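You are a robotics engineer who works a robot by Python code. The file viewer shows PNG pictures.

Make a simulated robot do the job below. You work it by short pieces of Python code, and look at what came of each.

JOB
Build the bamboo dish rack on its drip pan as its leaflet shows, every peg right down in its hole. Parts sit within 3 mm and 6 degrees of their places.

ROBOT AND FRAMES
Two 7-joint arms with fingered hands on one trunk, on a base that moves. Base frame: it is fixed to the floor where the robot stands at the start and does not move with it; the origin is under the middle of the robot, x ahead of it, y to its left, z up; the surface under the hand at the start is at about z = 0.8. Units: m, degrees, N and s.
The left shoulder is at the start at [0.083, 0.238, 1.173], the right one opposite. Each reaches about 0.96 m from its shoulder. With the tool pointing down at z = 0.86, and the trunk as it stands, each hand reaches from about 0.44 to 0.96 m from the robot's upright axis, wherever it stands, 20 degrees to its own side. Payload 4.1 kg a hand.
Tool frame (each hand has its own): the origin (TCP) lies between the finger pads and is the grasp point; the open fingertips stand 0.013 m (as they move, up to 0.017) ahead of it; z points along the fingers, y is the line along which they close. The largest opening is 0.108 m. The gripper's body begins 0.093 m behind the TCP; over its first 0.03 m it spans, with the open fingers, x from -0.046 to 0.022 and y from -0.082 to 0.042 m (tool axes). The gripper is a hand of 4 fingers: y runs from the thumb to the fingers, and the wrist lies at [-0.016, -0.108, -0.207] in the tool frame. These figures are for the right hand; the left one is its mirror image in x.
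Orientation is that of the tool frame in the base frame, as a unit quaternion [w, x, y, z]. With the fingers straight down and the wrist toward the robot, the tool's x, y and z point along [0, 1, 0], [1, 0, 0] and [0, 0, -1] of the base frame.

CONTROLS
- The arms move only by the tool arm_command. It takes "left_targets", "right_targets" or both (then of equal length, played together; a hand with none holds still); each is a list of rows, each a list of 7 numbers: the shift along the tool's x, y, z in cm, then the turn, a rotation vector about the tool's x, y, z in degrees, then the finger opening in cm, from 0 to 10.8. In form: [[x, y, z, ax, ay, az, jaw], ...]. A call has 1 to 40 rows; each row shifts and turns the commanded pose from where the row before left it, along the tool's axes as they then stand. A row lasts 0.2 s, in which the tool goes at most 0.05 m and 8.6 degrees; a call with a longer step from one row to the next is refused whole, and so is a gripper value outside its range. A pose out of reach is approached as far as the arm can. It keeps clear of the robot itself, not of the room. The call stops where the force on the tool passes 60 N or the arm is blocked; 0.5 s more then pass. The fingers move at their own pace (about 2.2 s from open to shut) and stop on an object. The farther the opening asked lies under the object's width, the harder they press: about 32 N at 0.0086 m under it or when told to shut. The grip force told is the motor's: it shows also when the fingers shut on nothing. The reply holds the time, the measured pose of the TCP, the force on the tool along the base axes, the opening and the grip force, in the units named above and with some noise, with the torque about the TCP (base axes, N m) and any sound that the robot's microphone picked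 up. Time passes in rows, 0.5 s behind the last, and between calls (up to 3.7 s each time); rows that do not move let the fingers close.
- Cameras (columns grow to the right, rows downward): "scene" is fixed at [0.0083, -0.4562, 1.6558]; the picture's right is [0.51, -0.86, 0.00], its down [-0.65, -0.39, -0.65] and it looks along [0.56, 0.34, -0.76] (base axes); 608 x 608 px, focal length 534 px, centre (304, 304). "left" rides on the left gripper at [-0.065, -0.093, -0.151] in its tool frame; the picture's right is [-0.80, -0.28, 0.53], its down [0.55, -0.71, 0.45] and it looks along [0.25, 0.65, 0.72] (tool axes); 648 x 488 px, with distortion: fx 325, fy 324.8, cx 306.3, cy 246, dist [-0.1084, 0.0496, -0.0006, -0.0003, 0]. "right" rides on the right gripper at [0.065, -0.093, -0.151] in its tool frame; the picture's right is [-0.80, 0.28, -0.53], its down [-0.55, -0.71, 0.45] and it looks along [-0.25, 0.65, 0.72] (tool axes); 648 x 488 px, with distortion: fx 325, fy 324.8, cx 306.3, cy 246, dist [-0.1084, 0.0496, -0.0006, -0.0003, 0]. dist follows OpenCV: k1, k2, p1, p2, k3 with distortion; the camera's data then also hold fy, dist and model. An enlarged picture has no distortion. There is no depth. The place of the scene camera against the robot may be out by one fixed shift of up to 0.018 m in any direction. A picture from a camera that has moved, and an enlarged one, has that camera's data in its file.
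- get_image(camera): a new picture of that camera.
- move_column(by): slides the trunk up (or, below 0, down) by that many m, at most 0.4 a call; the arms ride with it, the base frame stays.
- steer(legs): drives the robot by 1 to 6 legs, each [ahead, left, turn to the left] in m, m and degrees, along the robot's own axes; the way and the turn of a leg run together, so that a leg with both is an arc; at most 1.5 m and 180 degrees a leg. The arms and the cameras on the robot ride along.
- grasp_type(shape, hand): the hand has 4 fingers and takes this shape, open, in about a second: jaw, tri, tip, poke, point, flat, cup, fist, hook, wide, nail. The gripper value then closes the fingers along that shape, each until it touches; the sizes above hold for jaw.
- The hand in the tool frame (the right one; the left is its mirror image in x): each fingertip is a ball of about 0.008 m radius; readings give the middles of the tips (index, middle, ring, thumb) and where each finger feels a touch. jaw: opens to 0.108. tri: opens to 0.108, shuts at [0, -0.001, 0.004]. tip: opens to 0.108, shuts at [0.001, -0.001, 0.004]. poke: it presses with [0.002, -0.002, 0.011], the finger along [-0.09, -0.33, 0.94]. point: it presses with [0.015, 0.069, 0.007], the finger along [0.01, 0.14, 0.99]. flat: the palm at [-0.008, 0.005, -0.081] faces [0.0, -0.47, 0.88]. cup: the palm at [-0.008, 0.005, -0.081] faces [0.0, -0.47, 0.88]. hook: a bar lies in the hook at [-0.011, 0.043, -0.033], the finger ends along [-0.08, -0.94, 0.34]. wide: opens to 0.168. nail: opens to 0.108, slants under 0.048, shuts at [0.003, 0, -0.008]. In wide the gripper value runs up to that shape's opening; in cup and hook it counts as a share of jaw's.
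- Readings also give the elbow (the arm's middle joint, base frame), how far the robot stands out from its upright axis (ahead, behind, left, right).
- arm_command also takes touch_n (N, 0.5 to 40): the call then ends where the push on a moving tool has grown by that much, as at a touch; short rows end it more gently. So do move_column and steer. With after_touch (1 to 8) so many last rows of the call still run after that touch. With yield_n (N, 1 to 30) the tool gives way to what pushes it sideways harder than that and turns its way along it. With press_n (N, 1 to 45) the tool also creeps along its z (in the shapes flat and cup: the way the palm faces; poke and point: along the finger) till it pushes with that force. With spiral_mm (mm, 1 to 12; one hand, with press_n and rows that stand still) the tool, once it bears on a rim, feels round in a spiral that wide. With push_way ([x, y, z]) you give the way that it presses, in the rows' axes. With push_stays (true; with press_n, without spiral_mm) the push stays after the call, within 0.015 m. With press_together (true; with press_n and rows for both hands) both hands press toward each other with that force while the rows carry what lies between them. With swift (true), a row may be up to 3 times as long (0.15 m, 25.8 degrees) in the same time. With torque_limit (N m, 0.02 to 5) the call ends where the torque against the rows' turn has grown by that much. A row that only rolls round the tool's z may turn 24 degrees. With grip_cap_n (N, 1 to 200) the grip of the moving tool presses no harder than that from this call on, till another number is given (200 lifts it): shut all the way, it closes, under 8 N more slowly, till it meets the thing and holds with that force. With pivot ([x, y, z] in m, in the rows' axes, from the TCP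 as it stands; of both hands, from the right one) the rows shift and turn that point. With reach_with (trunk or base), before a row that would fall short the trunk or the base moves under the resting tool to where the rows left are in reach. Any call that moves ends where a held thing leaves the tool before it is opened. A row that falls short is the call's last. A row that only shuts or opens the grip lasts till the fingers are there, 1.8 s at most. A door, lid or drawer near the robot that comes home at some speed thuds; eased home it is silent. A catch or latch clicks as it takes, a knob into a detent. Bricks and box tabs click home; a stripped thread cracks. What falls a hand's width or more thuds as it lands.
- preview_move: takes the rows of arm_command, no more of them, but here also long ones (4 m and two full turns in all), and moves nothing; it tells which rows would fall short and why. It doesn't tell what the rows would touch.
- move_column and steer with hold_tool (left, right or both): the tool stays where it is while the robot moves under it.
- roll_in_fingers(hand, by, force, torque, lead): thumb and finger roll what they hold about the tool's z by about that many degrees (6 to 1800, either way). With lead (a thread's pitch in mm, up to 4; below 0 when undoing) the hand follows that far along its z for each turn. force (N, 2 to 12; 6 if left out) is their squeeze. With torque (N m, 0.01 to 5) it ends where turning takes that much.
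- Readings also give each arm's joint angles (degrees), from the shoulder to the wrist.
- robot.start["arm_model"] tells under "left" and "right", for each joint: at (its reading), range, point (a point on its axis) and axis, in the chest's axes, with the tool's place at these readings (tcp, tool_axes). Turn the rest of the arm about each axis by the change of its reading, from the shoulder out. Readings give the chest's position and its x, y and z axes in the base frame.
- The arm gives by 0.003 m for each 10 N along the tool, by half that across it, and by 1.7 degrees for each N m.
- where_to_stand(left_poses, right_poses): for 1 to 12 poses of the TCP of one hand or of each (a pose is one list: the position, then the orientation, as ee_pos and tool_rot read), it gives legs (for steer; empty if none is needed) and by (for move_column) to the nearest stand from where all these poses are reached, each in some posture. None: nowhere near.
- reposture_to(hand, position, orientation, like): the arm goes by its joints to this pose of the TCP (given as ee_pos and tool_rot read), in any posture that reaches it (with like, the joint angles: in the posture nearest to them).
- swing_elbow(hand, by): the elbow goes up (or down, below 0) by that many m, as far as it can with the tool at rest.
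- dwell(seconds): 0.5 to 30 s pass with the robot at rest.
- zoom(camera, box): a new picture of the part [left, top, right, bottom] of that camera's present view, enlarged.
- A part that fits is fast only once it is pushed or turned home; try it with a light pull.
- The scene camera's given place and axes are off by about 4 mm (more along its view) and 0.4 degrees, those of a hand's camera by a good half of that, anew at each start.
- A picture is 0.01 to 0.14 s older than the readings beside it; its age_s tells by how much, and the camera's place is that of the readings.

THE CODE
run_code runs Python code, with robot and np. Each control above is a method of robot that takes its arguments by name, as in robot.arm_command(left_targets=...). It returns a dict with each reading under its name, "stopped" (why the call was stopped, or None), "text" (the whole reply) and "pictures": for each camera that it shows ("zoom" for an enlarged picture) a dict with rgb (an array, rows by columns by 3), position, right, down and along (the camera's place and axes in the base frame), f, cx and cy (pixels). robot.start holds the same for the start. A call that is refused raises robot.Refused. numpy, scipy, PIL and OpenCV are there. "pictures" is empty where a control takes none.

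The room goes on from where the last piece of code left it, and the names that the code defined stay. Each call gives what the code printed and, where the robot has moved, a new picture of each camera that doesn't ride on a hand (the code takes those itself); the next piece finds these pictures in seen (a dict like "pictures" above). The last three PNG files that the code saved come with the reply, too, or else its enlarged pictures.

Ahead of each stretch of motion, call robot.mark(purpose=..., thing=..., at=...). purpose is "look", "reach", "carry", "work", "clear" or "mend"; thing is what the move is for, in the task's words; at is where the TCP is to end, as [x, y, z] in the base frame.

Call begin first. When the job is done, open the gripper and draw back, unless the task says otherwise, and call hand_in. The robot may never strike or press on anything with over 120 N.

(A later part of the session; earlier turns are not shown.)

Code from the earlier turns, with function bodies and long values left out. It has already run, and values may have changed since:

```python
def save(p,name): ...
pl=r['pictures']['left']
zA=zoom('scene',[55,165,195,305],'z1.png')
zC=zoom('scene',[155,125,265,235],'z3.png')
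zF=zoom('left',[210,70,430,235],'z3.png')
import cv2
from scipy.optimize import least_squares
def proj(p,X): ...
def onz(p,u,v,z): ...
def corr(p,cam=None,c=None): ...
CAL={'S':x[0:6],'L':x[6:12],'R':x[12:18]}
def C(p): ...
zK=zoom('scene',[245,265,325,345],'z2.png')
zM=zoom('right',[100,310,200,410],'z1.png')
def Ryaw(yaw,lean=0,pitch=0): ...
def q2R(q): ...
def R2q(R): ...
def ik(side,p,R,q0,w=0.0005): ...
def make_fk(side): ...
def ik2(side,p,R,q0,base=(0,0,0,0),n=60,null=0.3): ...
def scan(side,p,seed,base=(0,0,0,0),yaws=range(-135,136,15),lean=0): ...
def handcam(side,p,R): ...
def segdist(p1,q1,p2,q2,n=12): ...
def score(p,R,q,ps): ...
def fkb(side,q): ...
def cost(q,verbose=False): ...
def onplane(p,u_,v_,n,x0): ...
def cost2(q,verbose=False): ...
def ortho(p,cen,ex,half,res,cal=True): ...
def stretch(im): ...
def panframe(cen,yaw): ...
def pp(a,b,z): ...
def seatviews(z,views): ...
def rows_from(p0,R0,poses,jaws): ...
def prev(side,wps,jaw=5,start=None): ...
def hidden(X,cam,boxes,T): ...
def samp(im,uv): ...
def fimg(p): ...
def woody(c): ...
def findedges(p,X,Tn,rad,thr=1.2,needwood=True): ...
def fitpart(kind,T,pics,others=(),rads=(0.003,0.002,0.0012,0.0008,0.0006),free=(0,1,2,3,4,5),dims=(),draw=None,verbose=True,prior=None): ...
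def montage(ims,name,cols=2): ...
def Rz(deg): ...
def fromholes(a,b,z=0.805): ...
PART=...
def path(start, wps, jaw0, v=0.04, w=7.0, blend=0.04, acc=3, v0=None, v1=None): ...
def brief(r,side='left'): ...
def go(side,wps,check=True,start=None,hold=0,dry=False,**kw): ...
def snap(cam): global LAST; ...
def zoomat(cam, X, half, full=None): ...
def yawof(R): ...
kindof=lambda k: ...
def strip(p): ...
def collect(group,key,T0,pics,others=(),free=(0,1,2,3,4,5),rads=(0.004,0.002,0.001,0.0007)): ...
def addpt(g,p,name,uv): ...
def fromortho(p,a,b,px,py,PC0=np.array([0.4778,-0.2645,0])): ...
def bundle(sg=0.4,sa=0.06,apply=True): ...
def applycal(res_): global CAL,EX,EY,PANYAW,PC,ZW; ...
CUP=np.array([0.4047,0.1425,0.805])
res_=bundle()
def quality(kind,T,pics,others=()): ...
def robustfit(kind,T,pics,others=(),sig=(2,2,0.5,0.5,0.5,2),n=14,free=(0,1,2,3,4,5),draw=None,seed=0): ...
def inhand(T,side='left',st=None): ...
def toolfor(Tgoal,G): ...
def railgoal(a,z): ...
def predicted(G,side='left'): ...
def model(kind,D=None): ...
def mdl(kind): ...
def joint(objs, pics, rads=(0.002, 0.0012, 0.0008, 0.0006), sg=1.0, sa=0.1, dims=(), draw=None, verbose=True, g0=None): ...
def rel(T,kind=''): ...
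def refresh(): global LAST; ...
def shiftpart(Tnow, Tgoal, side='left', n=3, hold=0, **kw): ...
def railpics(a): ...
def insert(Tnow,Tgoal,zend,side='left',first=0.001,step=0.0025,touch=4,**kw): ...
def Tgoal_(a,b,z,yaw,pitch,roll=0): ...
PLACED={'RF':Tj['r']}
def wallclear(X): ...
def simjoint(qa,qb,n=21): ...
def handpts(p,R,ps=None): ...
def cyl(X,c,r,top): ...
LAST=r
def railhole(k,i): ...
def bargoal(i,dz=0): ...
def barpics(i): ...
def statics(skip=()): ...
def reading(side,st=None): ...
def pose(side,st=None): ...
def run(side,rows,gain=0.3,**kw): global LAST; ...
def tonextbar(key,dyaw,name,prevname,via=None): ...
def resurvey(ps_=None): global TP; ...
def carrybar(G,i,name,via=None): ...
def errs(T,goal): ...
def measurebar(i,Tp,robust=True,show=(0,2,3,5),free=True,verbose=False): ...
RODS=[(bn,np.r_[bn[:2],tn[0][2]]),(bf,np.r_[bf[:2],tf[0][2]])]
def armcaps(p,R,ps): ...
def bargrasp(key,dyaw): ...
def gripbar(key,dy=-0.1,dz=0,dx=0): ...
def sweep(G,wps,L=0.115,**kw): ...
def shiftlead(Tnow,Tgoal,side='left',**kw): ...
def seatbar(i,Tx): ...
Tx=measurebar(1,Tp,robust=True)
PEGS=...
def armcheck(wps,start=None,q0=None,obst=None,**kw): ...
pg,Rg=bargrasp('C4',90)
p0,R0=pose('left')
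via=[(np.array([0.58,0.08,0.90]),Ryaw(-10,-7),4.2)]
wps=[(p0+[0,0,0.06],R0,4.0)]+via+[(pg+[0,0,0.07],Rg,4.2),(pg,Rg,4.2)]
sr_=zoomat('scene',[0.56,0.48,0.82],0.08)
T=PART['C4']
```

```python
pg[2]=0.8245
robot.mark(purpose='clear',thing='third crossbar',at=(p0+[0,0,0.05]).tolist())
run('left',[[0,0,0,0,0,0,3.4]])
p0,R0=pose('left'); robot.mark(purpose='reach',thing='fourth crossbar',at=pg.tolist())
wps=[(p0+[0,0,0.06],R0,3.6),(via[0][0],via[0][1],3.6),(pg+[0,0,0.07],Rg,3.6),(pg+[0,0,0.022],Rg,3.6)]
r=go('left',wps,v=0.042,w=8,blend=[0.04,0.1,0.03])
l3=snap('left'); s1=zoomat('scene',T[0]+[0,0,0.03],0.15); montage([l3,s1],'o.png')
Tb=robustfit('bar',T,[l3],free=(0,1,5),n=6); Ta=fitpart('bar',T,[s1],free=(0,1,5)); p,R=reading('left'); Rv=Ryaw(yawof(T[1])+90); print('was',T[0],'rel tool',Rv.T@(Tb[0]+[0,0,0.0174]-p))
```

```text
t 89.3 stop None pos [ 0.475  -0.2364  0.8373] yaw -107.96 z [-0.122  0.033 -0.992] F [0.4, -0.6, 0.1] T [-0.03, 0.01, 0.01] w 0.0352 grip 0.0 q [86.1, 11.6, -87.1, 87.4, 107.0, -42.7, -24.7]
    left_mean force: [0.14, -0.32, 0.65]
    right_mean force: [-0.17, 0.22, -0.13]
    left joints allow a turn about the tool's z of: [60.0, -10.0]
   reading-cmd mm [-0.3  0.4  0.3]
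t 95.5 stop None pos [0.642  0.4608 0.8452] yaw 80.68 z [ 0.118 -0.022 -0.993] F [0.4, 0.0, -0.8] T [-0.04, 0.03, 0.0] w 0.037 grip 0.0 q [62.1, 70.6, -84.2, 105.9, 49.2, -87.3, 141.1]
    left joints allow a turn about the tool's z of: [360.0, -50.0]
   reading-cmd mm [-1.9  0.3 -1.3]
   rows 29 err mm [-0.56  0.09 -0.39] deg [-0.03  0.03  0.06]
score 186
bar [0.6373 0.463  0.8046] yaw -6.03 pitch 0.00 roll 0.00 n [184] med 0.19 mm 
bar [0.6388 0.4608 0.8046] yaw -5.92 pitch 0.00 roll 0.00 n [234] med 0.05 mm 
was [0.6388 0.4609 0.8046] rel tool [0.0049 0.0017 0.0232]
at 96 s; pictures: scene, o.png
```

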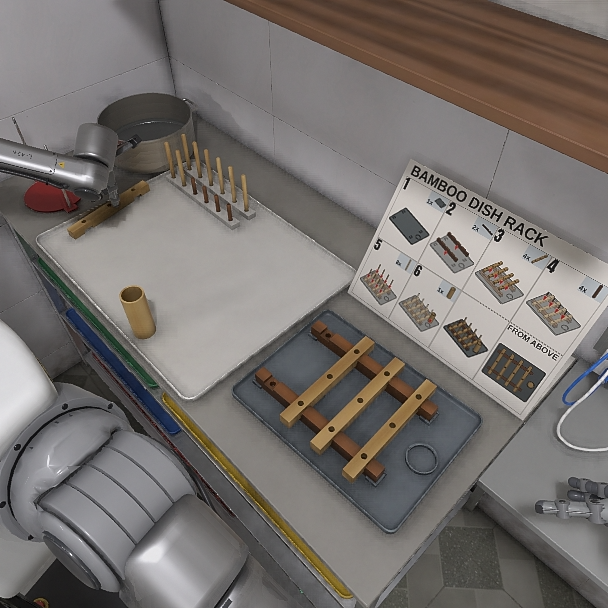

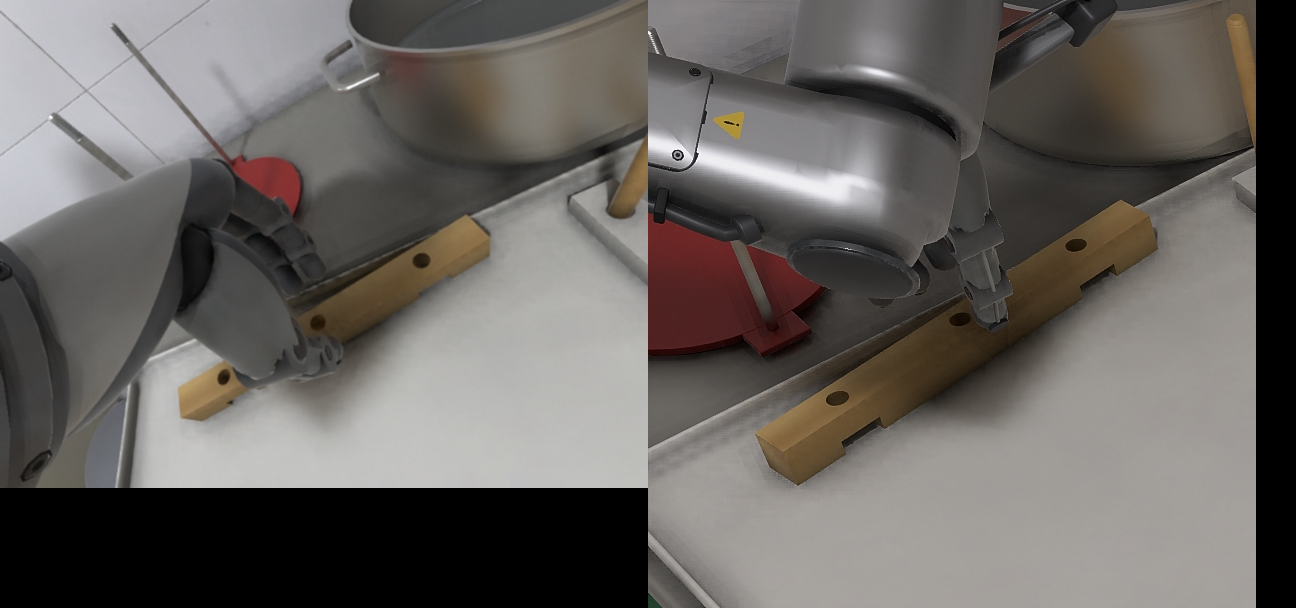

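```python
resurvey()
p0,R0=pose('left')
r=go('left',[(p0+Rv[:,1]*0.001+[0,0,-0.0215],R0,3.5)],v=0.015,acc=1)
r=run('left',[[0,0,0,0,0,0,0]],grip_cap_n=20)
assert 0.012<r['left_gripper_width']<0.024
s1=zoomat('scene',T[0]+[0,0,0.02],0.15); Ta=robustfit('bar',T,[s1],free=(0,1,5),n=6)
if Ta[1][:,0]@pose('left')[1][:,0]<0: Ta=(Ta[0],Ta[1]@Rz(180))
G=inhand(Ta); print(G[0],np.degrees(np.arctan2(G[1][1,0],G[1][0,0])))
pT,RT=pose('left'); pH,RH=toolfor(bargoal(0,0.0215),G)
wps=[(pT+[0,-0.01,0.055],RT,0),(np.array([0.615,0.36,0.89]),Ryaw(62,-7),0),(np.array([0.60,0.10,0.895]),Ryaw(-25,-7),0),(pH+[0,0.005,0.04],RH,0),(pH,RH,0)]
kw=dict(v=0.038,w=8,blend=[0.03,0.08,0.1,0.035])
sweep(G,wps,**kw); armcheck(wps,**kw); go('left',wps,dry=True,**kw)
```

```text
S0:pan:67/0.07 S0:RN:105/0.10 S0:X3:145/0.03 S0:X2:111/0.02 S0:X1:5/0.02 S1:pan:35/0.06 S1:RF:5/0.01 S1:RN:144/0.08 S1:X2:21/0.04 S1:X1:119/0.03 S2:pan:82/0.09 S2:RF:111/0.10 S2:X3:142/0.02 S2:X2:121/0.02 S2:X1:24/0.02 S3:pan:35/0.09 S3:RF:145/0.09 S3:RN:6/0.04 S3:X2:32/0.02 S3:X1:138/0.02
   pan a 0.06 b -0.04 z 814.17 | yaw -0.00 pitch 0.00 roll 0.00
   RF a 75.10 b 0.05 z 806.40 | yaw 90.01 pitch 0.00 roll 0.00
   RN a -74.93 b -0.05 z 806.40 | yaw 89.98 pitch 0.00 roll 0.00
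   X3 a -0.27 b -104.45 z 819.70 | yaw -0.01 pitch 0.00 roll 0.00
   X2 a -0.32 b -35.24 z 819.70 | yaw -0.06 pitch 0.00 roll 0.00
   X1 a -0.05 b 35.33 z 819.70 | yaw -0.23 pitch 0.00 roll 0.00
0 a 0.10 b 105.00 z 819.50 | yaw 0.04 pitch 0.00 roll 0.00 149.97
1 a 0.09 b 35.00 z 819.50 | yaw 0.04 pitch 0.00 roll 0.00 150.02
2 a 0.08 b -35.00 z 819.50 | yaw 0.04 pitch 0.00 roll 0.00 150.06
3 a 0.08 b -105.00 z 819.50 | yaw 0.04 pitch 0.00 roll 0.00 150.1
t 96.4 stop None pos [0.6421 0.4611 0.8236] yaw 80.68 z [ 0.118 -0.022 -0.993] F [-0.1, 0.3, 0.6] T [0.02, -0.01, -0.02] w 0.0364 grip 0.1 q [60.9, 69.6, -84.3, 104.7, 48.1, -86.5, 141.4]
    left_touch: [-, [0.0098, 0.0311, 0.0086], -, -]
    left joints allow a turn about the tool's z of: [360.0, -50.0]
   reading-cmd mm [-1.3 -0.5 -1. ]
   rows 3 err mm [-0.39 -0.15 -0.3 ] deg [-0.02  0.02  0.05]
t 97.7 stop None pos [0.6426 0.4613 0.8235] yaw 80.68 z [ 0.118 -0.022 -0.993] F [-0.4, -0.4, 1.2] T [0.01, 0.03, -0.02] w 0.0184 grip 20.2 q [60.9, 69.6, -84.3, 104.6, 48.0, -86.4, 141.4]
    left_mean force: [-0.07, 0.21, 0.35]
    left_touch: [[-0.0086, 0.0099, 0.0042], [0.0094, 0.0093, 0.0043], [0.0272, 0.0069, 0.0], [0.0008, -0.0135, 0.0026]]
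    right_mean force: [-0.06, 0.03, -0.12]
    left joints allow a turn about the tool's z of: [360.0, -50.0]
   reading-cmd mm [-0.4 -0.1 -0.8]
score 346
bar [0.6388 0.4589 0.8046] yaw -6.16 pitch 0.00 roll 0.00 n [226] med 0.05 mm 
[ 0.0059 -0.0031  0.0189] -3.25382657146202
30 {'cup': 0.15, 'D1': 0.06, 'D4': 0.051, 'B1': 0.107, 'F6': 0.05, 'rod': 0.083}
30 rows; joint margin 16 end q [ 88.  22. -89.  96. 109. -41. -23.] {'cup': 0.119, 'rod': 0.036, 'pot': 0.088, 'B1': 0.131, 'D1': 0.095, 'F5': 0.112, 'F6': 0.129, 'shelf': 0.169}
30 every row is in reach
left fingertips at the last pose, as now bent (base frame): [[0.478, -0.182, 0.857], [0.495, -0.186, 0.855], [0.514, -0.189, 0.856], [0.497, -0.151, 0.857]]
at 98 s; pictures: scene, 401_zoom.png, 402_zoom.png, 406_zoom.png
```

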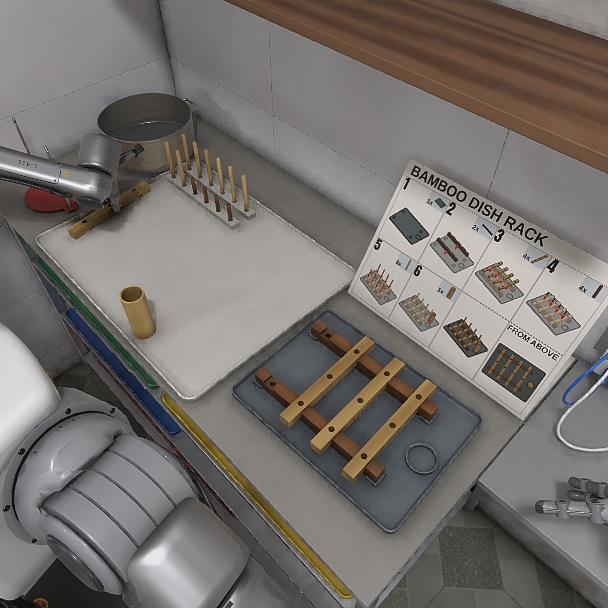

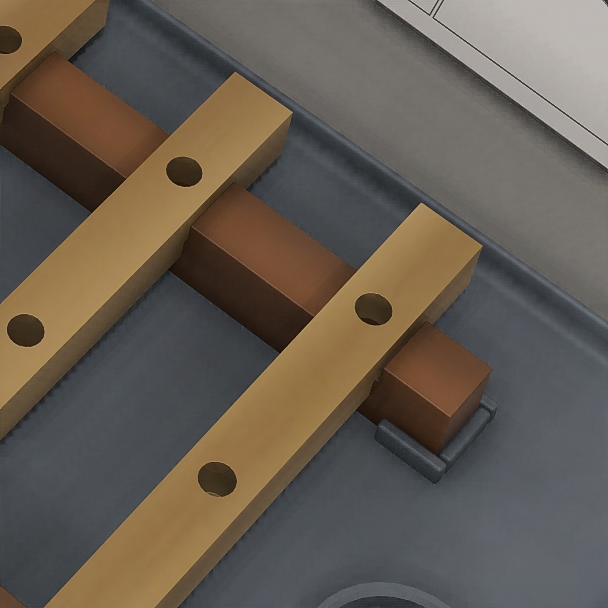

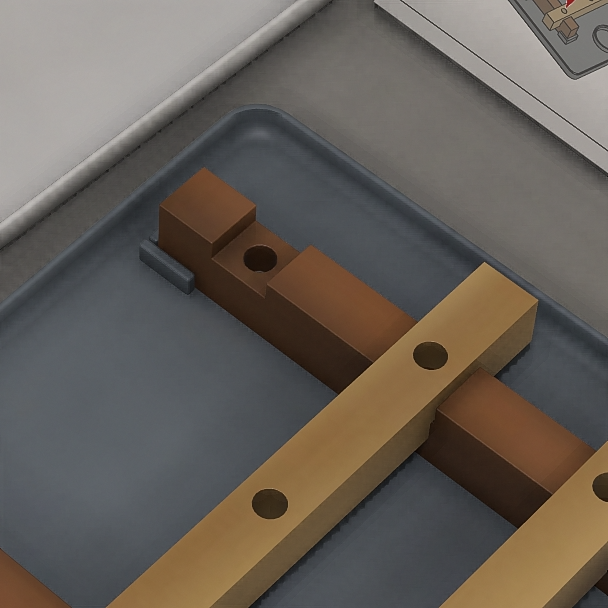

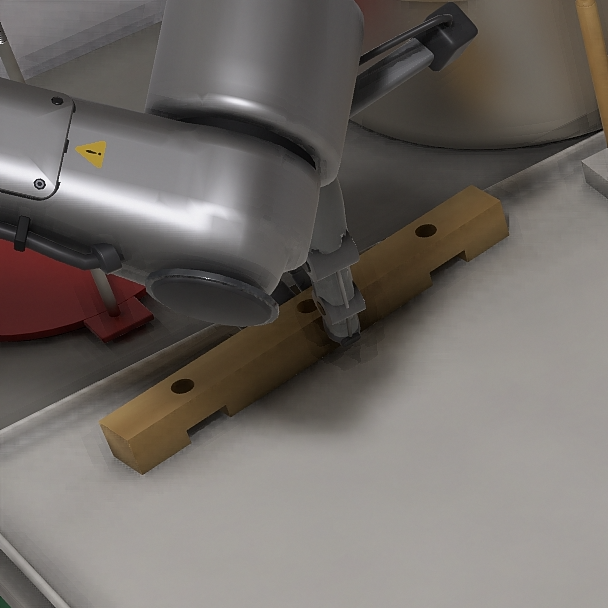

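```python
G=(G[0],G[1]@Rz(0.8)); pH,RH=toolfor(bargoal(0,0.0215),G); wps[-2:]=[(pH+[0,0.005,0.04],RH,0),(pH,RH,0)]
robot.mark(purpose='carry',thing='fourth crossbar',at=toolfor(bargoal(0),G)[0].tolist())
r=go('left',wps,**kw)
Tp=predicted(G); print('pred',rel(Tp)); Tx=measurebar(0,Tp); e=errs(Tx,bargoal(0)); print(e.round(2))
```

```text
t 104.2 stop None pos [ 0.4912 -0.17    0.8591] yaw -106.25 z [-0.114  0.034 -0.993] F [0.5, 0.7, 0.6] T [0.05, 0.02, 0.01] w 0.0158 grip 19.6 q [90.2, 22.4, -90.7, 97.3, 111.4, -38.9, -24.8]
    left_touch: [[-0.0098, 0.0106, 0.004], [0.0105, 0.0091, 0.0044], [0.0268, 0.0059, 0.0007], [0.0008, -0.0122, 0.0033]]
    left joints allow a turn about the tool's z of: [150.0, -10.0]
   reading-cmd mm [-0.6 -0.7 -1.4]
   rows 30 err mm [-0.17 -0.21 -0.42] deg [-0.01 -0.03 -0.03]
pred a -0.02 b 104.75 z 840.58 | yaw 0.01 pitch -0.03 roll -0.01
score 652
bar [ 0.4979 -0.1693  0.8396] yaw -11.16 pitch 0.14 roll 0.76 n [139, 100, 72, 85] med 0.04 mm 
   pan a 0.16 b 0.08 z 814.17 | yaw -0.02 pitch 0.00 roll 0.00
   RF a 75.09 b 0.02 z 806.40 | yaw 90.03 pitch 0.00 roll 0.00
   RN a -74.91 b -0.14 z 806.40 | yaw 89.99 pitch 0.00 roll 0.00
   X3 a -0.27 b -104.32 z 819.70 | yaw -0.00 pitch 0.00 roll 0.00
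   X2 a -0.38 b -35.14 z 819.70 | yaw -0.06 pitch 0.00 roll 0.00
   X1 a -0.12 b 35.36 z 819.70 | yaw -0.22 pitch 0.00 roll 0.00
   x a 2.02 b 102.93 z 840.54 | yaw 0.95 pitch 0.04 roll 0.82
   goal a 0.07 b 104.94 z 819.50 | yaw 0.06 pitch 0.00 roll 0.00
[ 1.95 -2.01 21.04  0.81 -0.12  0.89]
at 104 s; pictures: scene, o.png
```

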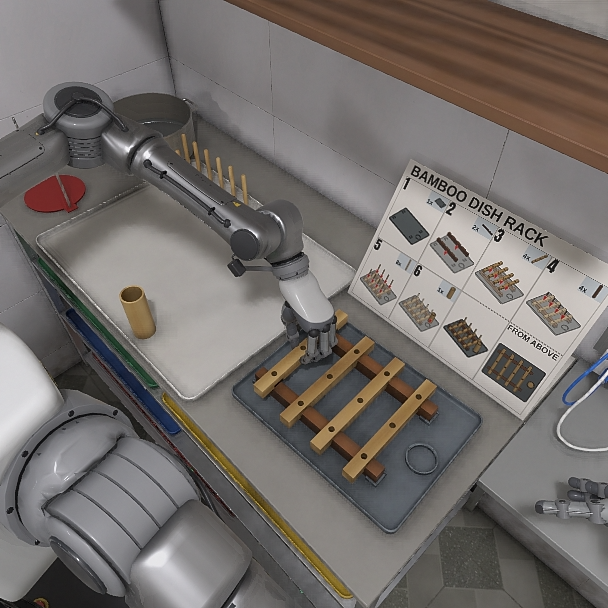

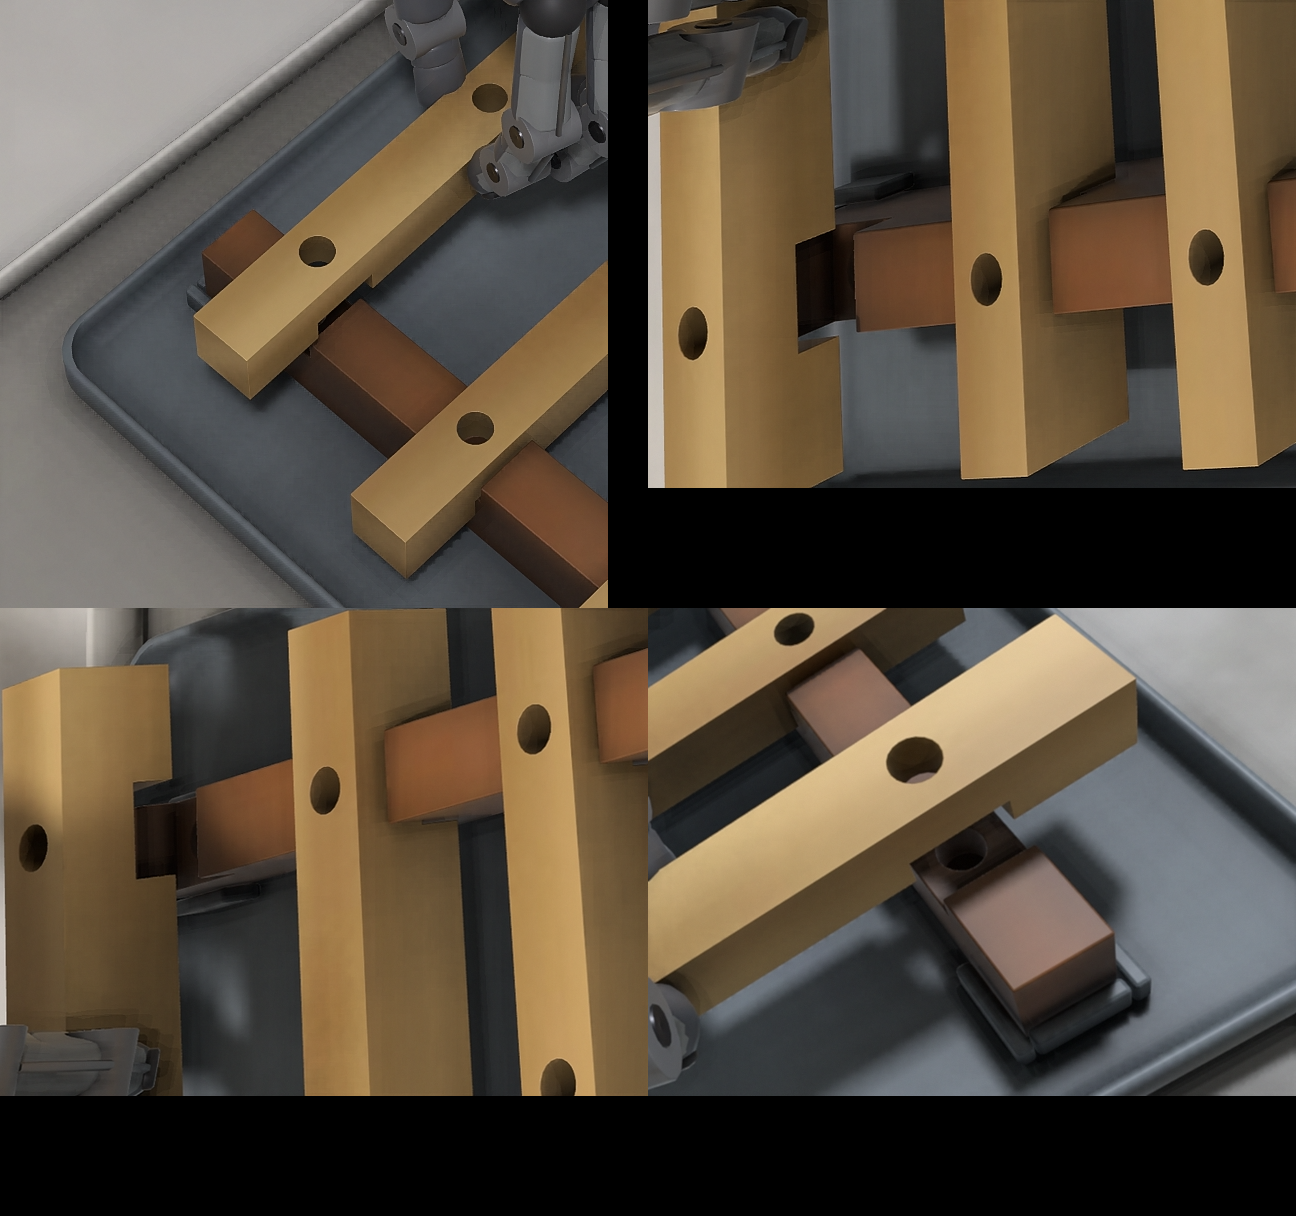

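```python
Tx,ok=seatbar(0,Tx); print(ok)
```

```text
t 105.5 stop None pos [ 0.4897 -0.1656  0.8482] yaw -106.90 z [-0.118  0.024 -0.993] F [-0.5, -0.2, 0.1] T [-0.02, 0.01, -0.05] w 0.0163 grip 19.6 q [88.4, 22.4, -90.5, 97.0, 111.2, -39.0, -26.8]
    left_touch: [[-0.0081, 0.0104, 0.0044], [0.0086, 0.0085, 0.0046], [0.0266, 0.0068, 0.0002], [0.0008, -0.0125, 0.0029]]
    left joints allow a turn about the tool's z of: [150.0, -10.0]
   reading-cmd mm [-0.5  1.2 -1.1]
   pan a 0.25 b 0.09 z 814.17 | yaw -0.05 pitch 0.00 roll 0.00
   RF a 75.11 b -0.12 z 806.40 | yaw 90.01 pitch 0.00 roll 0.00
   RN a -74.91 b -0.11 z 806.40 | yaw 89.98 pitch 0.00 roll 0.00
   X3 a -0.26 b -104.33 z 819.70 | yaw -0.01 pitch 0.00 roll 0.00
   X2 a -0.34 b -35.13 z 819.70 | yaw -0.08 pitch 0.00 roll 0.00
   X1 a -0.07 b 35.36 z 819.70 | yaw -0.22 pitch 0.00 roll 0.00
   x a 0.82 b 105.29 z 829.66 | yaw 0.13 pitch 0.15 roll 0.00
   goal a 0.12 b 104.89 z 819.50 | yaw -0.00 pitch 0.00 roll 0.00
errs [ 0.71  0.41 10.16  0.03  0.15  0.13]
t 107.4 stop None pos [ 0.4893 -0.167   0.8386] yaw -106.91 z [-0.115  0.025 -0.993] F [1.0, 0.6, 2.6] T [-0.01, 0.02, -0.03] w 0.016 grip 20.1 q [87.6, 21.8, -90.9, 96.4, 110.4, -38.7, -27.0]
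    left_touch: [[-0.0099, 0.01, 0.0038], [0.0093, 0.0087, 0.0044], [0.0274, 0.0067, 0.0001], [0.0007, -0.0125, 0.0026]]
    left joints allow a turn about the tool's z of: [150.0, -10.0]
   reading-cmd mm [-0.1 -0.3  1.3]
   part by readings a 0.30 b 104.81 z 818.38 | yaw 0.07 pitch 0.02 roll 0.05
score 573
bar [ 0.4971 -0.1667  0.8187] yaw -11.93 pitch 0.07 roll -0.10 n [126, 84, 65, 64] med 0.04 mm 
   pan a 0.17 b 0.08 z 814.17 | yaw -0.03 pitch 0.00 roll 0.00
   RF a 75.09 b -0.04 z 806.40 | yaw 90.01 pitch 0.00 roll 0.00
   RN a -74.95 b -0.29 z 806.40 | yaw 89.99 pitch 0.00 roll 0.00
   X3 a -0.28 b -104.36 z 819.70 | yaw 0.03 pitch 0.00 roll 0.00
   X2 a -0.37 b -35.17 z 819.70 | yaw -0.03 pitch 0.00 roll 0.00
   X1 a -0.12 b 35.33 z 819.70 | yaw -0.18 pitch 0.00 roll 0.00
   x a 0.53 b 105.23 z 819.80 | yaw 0.17 pitch -0.01 roll -0.03
   goal a 0.07 b 104.83 z 819.50 | yaw 0.10 pitch 0.00 roll 0.00
errs [ 0.46  0.39  0.3  -0.03 -0.    0.07]
True
at 107 s; pictures: scene, o.png
```

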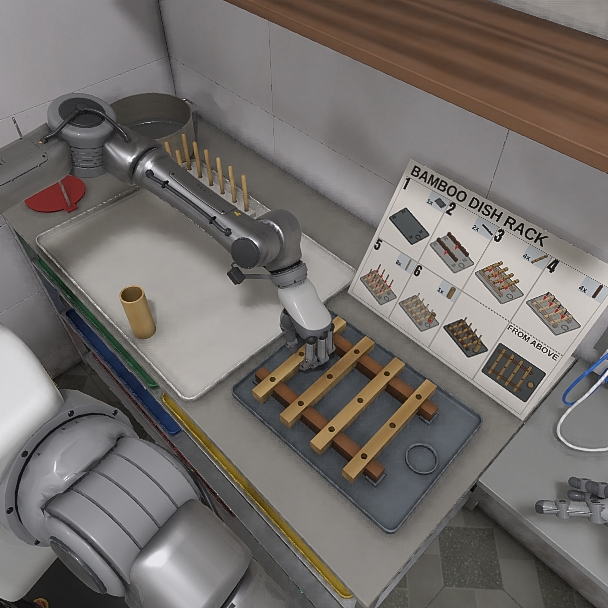

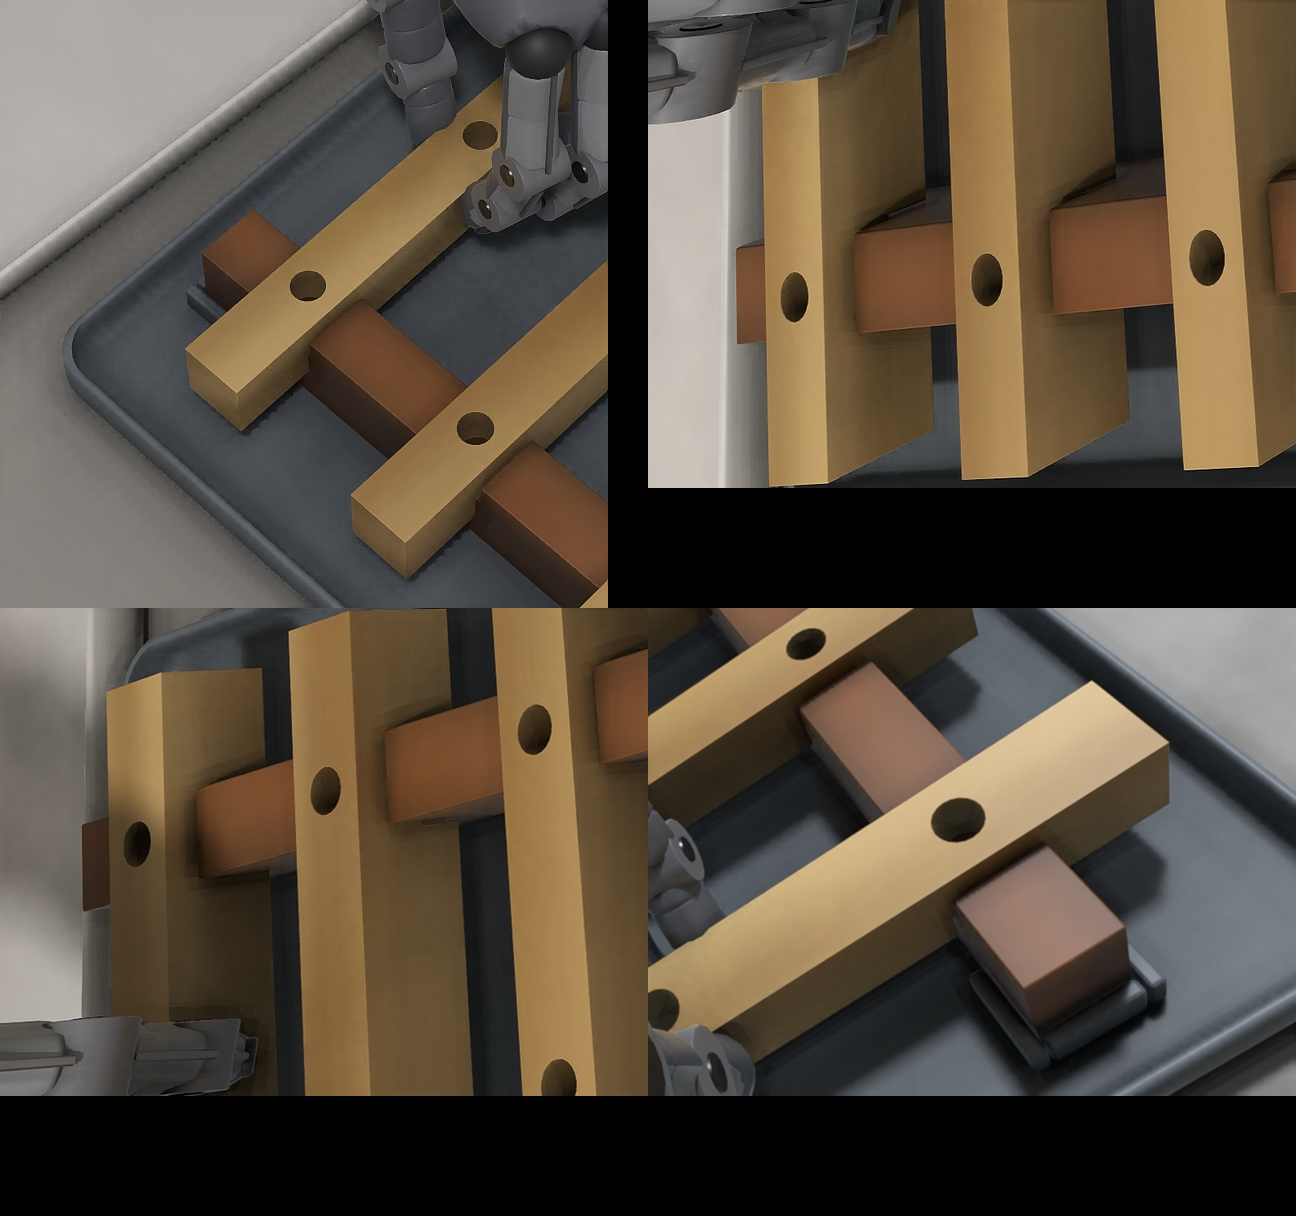

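```python
PLACED['X0']=Tx
def pegpts(B,d,L,r,cam,ch=0.0012,s0=0.0,s1=None,ends=(True,True),ds=0.002):
    # outline points of a peg (bottom B, axis d) seen from cam; returns points and tangents
    v=cam-(B+d*L/2); vp=v-d*(v@d); vp/=np.linalg.norm(vp); n=np.cross(d,vp); up=v@d>0
    ss=np.arange(max(s0,ch+0.001),(s1 or L-ch-0.001),ds); X=[B+d*s+sg*r*n for sg in(-1,1) for s in ss]; Tn=[d]*len(X)
    for e,(s,sg) in enumerate(((ch,1),(L-ch,-1))):
        if not ends[e]: continue
        sg=sg if up else -sg
        for a in np.radians(np.linspace(-75,75,11)):
            X.append(B+d*s+r*(sg*np.cos(a)*vp+np.sin(a)*n)); Tn.append(-sg*np.sin(a)*vp+np.cos(a)*n)
    return np.array(X),np.array(Tn)
def withcam(pic,g=None):
    q=corr(strip(pic),pic['cam'],CAL[pic['cam']]+(0 if g is None else g)); q['_f']=fimg(pic); q['rgb']=pic['rgb']; q['cam']='0'; return q
def fitpeg(B,d,L,pics,r=0.005,rads=(0.003,0.002,0.0012,0.0007),free='xyzab',occl=(),draw=None,verbose=True,prior=(5,5,5,5),extra=None,**kw):
    B=np.array(B,float); d=np.array(d,float); B0,d0=B.copy(),d.copy()
    for rad in rads:
        obs=[]
        for j,q in enumerate(pics):
            X,Tn=pegpts(B,d,L,r,q['position'],**kw); idx=np.arange(len(X))
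            for k2,T2 in occl: idx=idx[~hidden(X[idx],q['position'],mdl(k2)[2],T2)]
            if len(idx)<3: continue
            e,n,ok,sc,b=findedges(q,X[idx],Tn[idx],rad,thr=1.0)
            if ok.sum()>2: obs.append((j,idx[ok],e[ok],n[ok],sc[ok],len(X)))
        def unpack(x):
            v=dict(zip(free,x)); d2=d+np.array([v.get('a',0),v.get('b',0),0])*1e-2
            return B+np.array([v.get(k,0) for k in 'xyz'])*1e-3,d2/np.linalg.norm(d2),r+v.get('r',0)*1e-3,v.get('L',0)*1e-3
        fs=max(0.12,rad*1e3/4)
        def f(x,raw=False):
            B2,d2,r2,dL=unpack(x); out=[]
            for j,i,e,n,sc,N in obs:
                X,_=pegpts(B2,d2,L,r2,pics[j]['position'],**kw)
                if dL and kw.get('ends',(1,1))[1]: X[-11:]+=d2*dL
                out.append(np.sum((np.atleast_2d(proj(pics[j],X[i]))-e)*n,1)/sc*1e3)
            if raw: return out
            o=np.concatenate(out) if out else np.zeros(0); o=np.sign(o)*fs*np.sqrt(np.log1p((o/fs)**2))/0.25
            return np.r_[o,(B2-B0)*1e3/np.array(prior[:3]),np.degrees(d2-d0)[:2]/prior[3],extra(B2,d2) if extra else []]
        s=least_squares(f,np.zeros(len(free)),max_nfev=10,diff_step=None); raw=f(s.x,True); B,d,r,dL=unpack(s.x); L+=dL
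    score=sum(np.exp(-0.5*(x/0.2)**2).sum() for x in raw)
    if verbose: print('peg',B.round(4),'tilt',np.degrees(d[:2]).round(2),'r %.2f L %.1f'%(r*1e3,L*1e3),[(o[0],len(x),round(float(np.median(np.abs(x))),2)) for o,x in zip(obs,raw)],round(score))
    if draw:
        ims=[np.ascontiguousarray(np.asarray(q['rgb']).astype(np.uint8)).copy() for q in pics]
        for im,q in zip(ims,pics):
            for a in proj(q,pegpts(B,d,L,r,q['position'],**kw)[0]): cv2.circle(im,(int(round(a[0]*16)),int(round(a[1]*16))),12,(0,255,0),-1,cv2.LINE_AA,4)
        montage(ims,draw)
    return B,d,L,r,score
gL0=res_[1]['L0']; pc=[withcam(zC),withcam(zF,gL0)]; PEG={}
for k,v in PEGS.items():
    L=v[2]+0.001-0.819
    B,d,L,r_,_=fitpeg([v[0],v[1],0.819],[0,0,1.],L,pc if k not in('F5','F6','B6') else pc[:1],free='xyabrL' if k not in('F5','F6','B6') else 'xyL',ends=(False,True),s0=0.003,prior=(3,3,3,2)); print('   ',k,'top',(B+d*L).round(4)); PEG[k]=(B,d,L)
```

```text
peg [0.8032 0.1739 0.819 ] tilt [-0.05  0.1 ] r 4.89 L 100.3 [(0, 107, 0.05), (1, 105, 0.05)] 178
    B1 top [0.8031 0.1741 0.9193]
peg [0.8149 0.2184 0.819 ] tilt [0.04 0.11] r 4.88 L 100.2 [(0, 107, 0.07), (1, 107, 0.08)] 172
    B2 top [0.815  0.2186 0.9192]
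peg [0.8265 0.2628 0.819 ] tilt [0.04 0.19] r 4.91 L 100.4 [(0, 107, 0.05), (1, 107, 0.08)] 181
    B3 top [0.8265 0.2631 0.9194]
peg [0.8383 0.3073 0.819 ] tilt [0.   0.16] r 4.88 L 100.4 [(0, 107, 0.05), (1, 107, 0.07)] 178
    B4 top [0.8383 0.3076 0.9194]
peg [0.8501 0.3519 0.819 ] tilt [-0.14  0.03] r 4.89 L 100.5 [(0, 107, 0.05), (1, 107, 0.06)] 182
    B5 top [0.8499 0.352  0.9195]
peg [0.8626 0.3973 0.819 ] tilt [0. 0.] r 5.00 L 99.6 [(0, 105, 0.09)] 83
    B6 top [0.8626 0.3973 0.9186]
peg [0.755 0.187 0.819] tilt [-0.26 -0.29] r 4.77 L 45.3 [(0, 53, 0.07), (1, 53, 0.1)] 82
    D1 top [0.7548 0.1868 0.8643]
peg [0.7666 0.2314 0.819 ] tilt [0.09 0.11] r 4.76 L 45.0 [(0, 51, 0.1), (1, 51, 0.11)] 77
    D2 top [0.7667 0.2315 0.864 ]
peg [0.7782 0.2758 0.819 ] tilt [0.15 0.05] r 4.76 L 44.7 [(0, 51, 0.1), (1, 51, 0.11)] 77
    D3 top [0.7784 0.2759 0.8637]
peg [0.79   0.3203 0.819 ] tilt [0.13 0.1 ] r 4.75 L 45.1 [(0, 51, 0.11), (1, 51, 0.08)] 80
    D4 top [0.7901 0.3204 0.8641]
peg [0.8037 0.3668 0.819 ] tilt [0. 0.] r 5.00 L 98.3 [(0, 105, 0.1)] 80
    F5 top [0.8037 0.3668 0.9173]
peg [0.8147 0.4107 0.819 ] tilt [0. 0.] r 5.00 L 99.0 [(0, 101, 0.15)] 71
    F6 top [0.8147 0.4107 0.918 ]
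at 107 s; pictures: none, as the robot has not moved
```

```python
for i,k in enumerate(['B1','B2','B3','B4','B5','B6']): PEG[k]=np.array([0.8032+0.01172*i,0.1739+0.0445*i,0.9194])
for i,k in enumerate(['D1','D2','D3','D4','F5','F6']): PEG[k]=np.array([0.7549+0.01170*i,0.1869+0.0445*i,0.864 if k[0]=='D' else 0.9194])
def handspheres(w):
    S=[]; h=w/2
    for x0,x1,dz in ((-0.009,-0.011,0),(0.0095,0.012,0),(0.027,0.034,-0.004)):
        ch=[((x0,h+0.008,0.004+dz),0.0085),((x0,h+0.0145,-0.012+dz),0.0095),((x0+(x1-x0)*0.35,0.8*h+0.024,-0.036+dz),0.011),((x1,0.034,-0.11),0.012)]
        for (a,ra),(b,rb) in zip(ch,ch[1:]):
            for s in np.linspace(0,1,5): S.append((np.array(a)*(1-s)+np.array(b)*s,ra*(1-s)+rb*s))
    ch=[((0.001,-h-0.008,0.003),0.0085),((0.001,-h-0.0145,-0.017),0.011),((0,-0.6*h-0.0285,-0.048),0.014),((0,-0.029-0.2*h,-0.08),0.016)]
    for (a,ra),(b,rb) in zip(ch,ch[1:]):
        for s in np.linspace(0,1,5): S.append((np.array(a)*(1-s)+np.array(b)*s,ra*(1-s)+rb*s))
    return np.array([s[0] for s in S]),np.array([s[1] for s in S])
def pegclear(p,R,w,tops):
    Sx,Sr=handspheres(w); X=p+Sx@R.T; out=9
    for t in tops:
        d=np.hypot(np.maximum(0,np.linalg.norm(X[:,:2]-t[:2],axis=1)-0.005),np.maximum(0,X[:,2]-t[2]))-Sr; out=min(out,d.min())
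    return out
order=['D1','D2','D3','D4','B1','B2','B3','B4','F5','B5','F6','B6']
seedP=[80,45,-90,60,100,-70,-40]
print('      '+''.join('%8d'%y for y in range(-105,61,15)))
for n,k in enumerate(order):
    tops=[PEG[j] for j in order[n+1:]]
    for lean in ((0,10) if k[0]=='D' else (0,)):
        s=''
        for yw in range(-105,61,15):
            R=Ryaw(yw,lean); p=PEG[k]-[0,0,0.007 if k[0]=='D' else 0.02]; q_,e,mg,ps=ik2('left',p,R,seedP,n=40)
            s+='%5d/%-2s'%(min(99,pegclear(p,R,0.024,tops)*1e3),'%d'%mg if e<0.001 else '.')
        print(k,'%2d '%lean+s)
```

```text
-105     -90     -75     -60     -45     -30     -15       0      15      30      45      60
D1  0     6/28    7/40    0/53  -11/65   -5/57   -1/52    2/50   -1/49    0/48   -3/39    2/32    4/28
D1 10     6/40    8/53    3/62   -2/55   -5/51    0/49    0/49   -1/49   -5/41    0/34    3/30    5/28
D2  0     6/.     7/36    0/49  -11/62   -5/62   -1/56    2/53   -1/51    0/51   -3/42    2/35    4/30
D2 10     6/35    8/48    3/62   -2/60   -5/54    0/52    0/51   -1/52   -5/44    0/37    3/32    5/29
D3  0     6/.     7/18    0/44  -11/58   -5/67   -1/60    2/56   -1/55    0/54   -3/46    2/38    4/32
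D3 10     6/30    8/43    3/58   -2/66   -5/59    0/55    0/54    0/55   -5/48    0/40    3/34    5/30
D4  0    -8/.    -4/.     0/30  -11/52   -5/63   -1/66    2/61   -1/59   -1/58  -11/50   -7/41   -5/34
D4 10    -5/.     2/37    4/52   -2/63   -5/65    0/60    0/58    0/58   -5/52   -5/43   -9/36   -2/31
B1  0     1/.     3/.     8/45   15/59   22/69   23/62   14/60    5/59   -1/50   -7/41   -2/35    0/30
B2  0     1/.     3/.     8/33   15/54   22/66   23/64   14/61    5/60   -1/54   -7/45   -2/37    0/32
B3  0     1/.     3/.     8/.    15/42   22/58   23/67   14/61    5/60   -1/57   -7/48   -2/40    0/33
B4  0     1/.     3/.     8/.    15/.    22/47   23/60   14/63    5/60   -1/59   -7/52   -2/43    0/36
F5  0     1/.     3/.     1/.    -3/40    0/57    3/68    7/63    4/61   -1/60   -7/53   -2/43    0/36
B5  0     1/.     3/.     8/.    15/.    22/22   23/49   14/59    5/61   -1/59   -7/55   -2/47    0/39
F6  0    17/.     9/.     1/.    -3/.     0/42    3/57    7/66    4/61    5/60   11/57   19/47   26/39
B6  0    99/.    99/.    99/.    99/.    99/.    99/25   99/47   99/55   99/58   99/57   99/51   99/42
at 107 s; pictures: none, as the robot has not moved
```

```python
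def peggrasp(k,yw,lean=0,depth=None):
    R=Ryaw(yw,lean); depth=depth or (0.007 if k[0]=='D' else 0.018)
    c=PEG[k]-[0,0,depth+0.004]      # where the fingertips' middles meet the peg
    return c-R@np.array([0.0003,0.0005,0.004]),R
pg,Rg=peggrasp('D1',-95); p0,R0=pose('left')
wps=[(p0+[0,0,0.06],R0,3.4),(pg+[-0.04,-0.02,0.045],Rg,2.4),(pg+[0,0,0.024],Rg,2.3)]
kw=dict(v=0.042,blend=[0.04,0.04]); armcheck(wps,**kw)
print(min(pegclear(p,R,0.024,list(PEG.values())) for p,R in path((p0,R0),wps,0,**kw)[0]))
robot.mark(purpose='clear',thing='fourth crossbar',at=(p0+[0,0,0.05]).tolist())
run('left',[[0,0,0,0,0,0,3.4]])
robot.mark(purpose='reach',thing='first dark peg',at=pg.tolist())
r=go('left',wps,**kw)
l=snap('left'); la=zoomat('left',PEG['D1']-[0,0,0.01],0.045,l); s1=zoomat('scene',PEG['D1'],0.06); montage([l,la,s1],'o.png'); print(r['left_fingertips'])
resurvey()
```

```text
15 rows; joint margin 40 end q [ 76.  39. -67.  52. 119. -75. -74.] {'cup': 0.164, 'rod': 0.203, 'pot': 0.162, 'B1': 0.006, 'D1': -0.002, 'F5': 0.107, 'F6': 0.139, 'shelf': 0.152}
0.011484510298455573
t 108.8 stop None pos [ 0.4892 -0.1677  0.8374] yaw -106.90 z [-0.118  0.024 -0.993] F [-0.3, -0.5, 0.0] T [-0.03, 0.0, 0.0] w 0.0349 grip 0.1 q [87.4, 21.9, -91.0, 96.4, 110.3, -38.6, -27.0]
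    left_mean force: [0.29, -0.19, 1.0]
    right_mean force: [-0.27, -0.16, 0.22]
    left joints allow a turn about the tool's z of: [150.0, -10.0]
   reading-cmd mm [-0.2 -0.9 -0.3]
t 112.3 stop None pos [0.7564 0.1879 0.882 ] yaw -95.16 z [ 0.004 -0.004 -1.   ] F [1.0, -0.2, 0.5] T [-0.01, -0.04, 0.0] w 0.0229 grip 0.1 q [77.8, 40.1, -72.2, 52.6, 124.2, -72.8, -75.2]
    left joints allow a turn about the tool's z of: [10.0, -40.0]
   reading-cmd mm [1.8 0.5 1. ]
   rows 15 err mm [0.53 0.14 0.3 ] deg [-0.07 -0.07 -0.05]
[[-0.0094, 0.0179, 0.0037], [0.01, 0.0195, 0.0034], [0.0283, 0.0196, 0.0002], [0.002, -0.019, 0.003]]
S0:pan:67/0.06 S0:RN:102/0.08 S0:X3:144/0.02 S0:X2:111/0.02 S0:X1:5/0.02 S1:pan:19/0.06 S1:RN:93/0.07 S1:X2:21/0.03 S1:X1:119/0.03 S1:X0:157/0.03 S2:pan:82/0.08 S2:RF:111/0.09 S2:X3:142/0.02 S2:X2:121/0.02 S2:X1:24/0.04 S3:pan:20/0.09 S3:RF:93/0.07 S3:RN:6/0.13 S3:X2:32/0.02 S3:X1:138/0.02 S3:X0:143/0.02
   pan a 0.06 b -0.05 z 814.17 | yaw -0.00 pitch 0.00 roll 0.00
   RF a 75.09 b -0.25 z 806.40 | yaw 90.01 pitch 0.00 roll 0.00
   RN a -74.95 b -0.31 z 806.40 | yaw 89.98 pitch 0.00 roll 0.00
   X3 a -0.27 b -104.44 z 819.70 | yaw 0.01 pitch 0.00 roll 0.00
   X2 a -0.33 b -35.23 z 819.70 | yaw -0.05 pitch 0.00 roll 0.00
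   X1 a -0.06 b 35.34 z 819.70 | yaw -0.21 pitch 0.00 roll 0.00
   X0 a 0.60 b 105.56 z 819.70 | yaw 0.10 pitch 0.00 roll 0.00
0 a 0.08 b 104.72 z 819.50 | yaw 0.02 pitch 0.00 roll 0.00 149.99
1 a 0.07 b 34.72 z 819.50 | yaw 0.02 pitch 0.00 roll 0.00 150.02
2 a 0.06 b -35.28 z 819.50 | yaw 0.02 pitch 0.00 roll 0.00 150.06
3 a 0.05 b -105.28 z 819.50 | yaw 0.02 pitch 0.00 roll 0.00 150.09
at 112 s; pictures: scene, o.png
```

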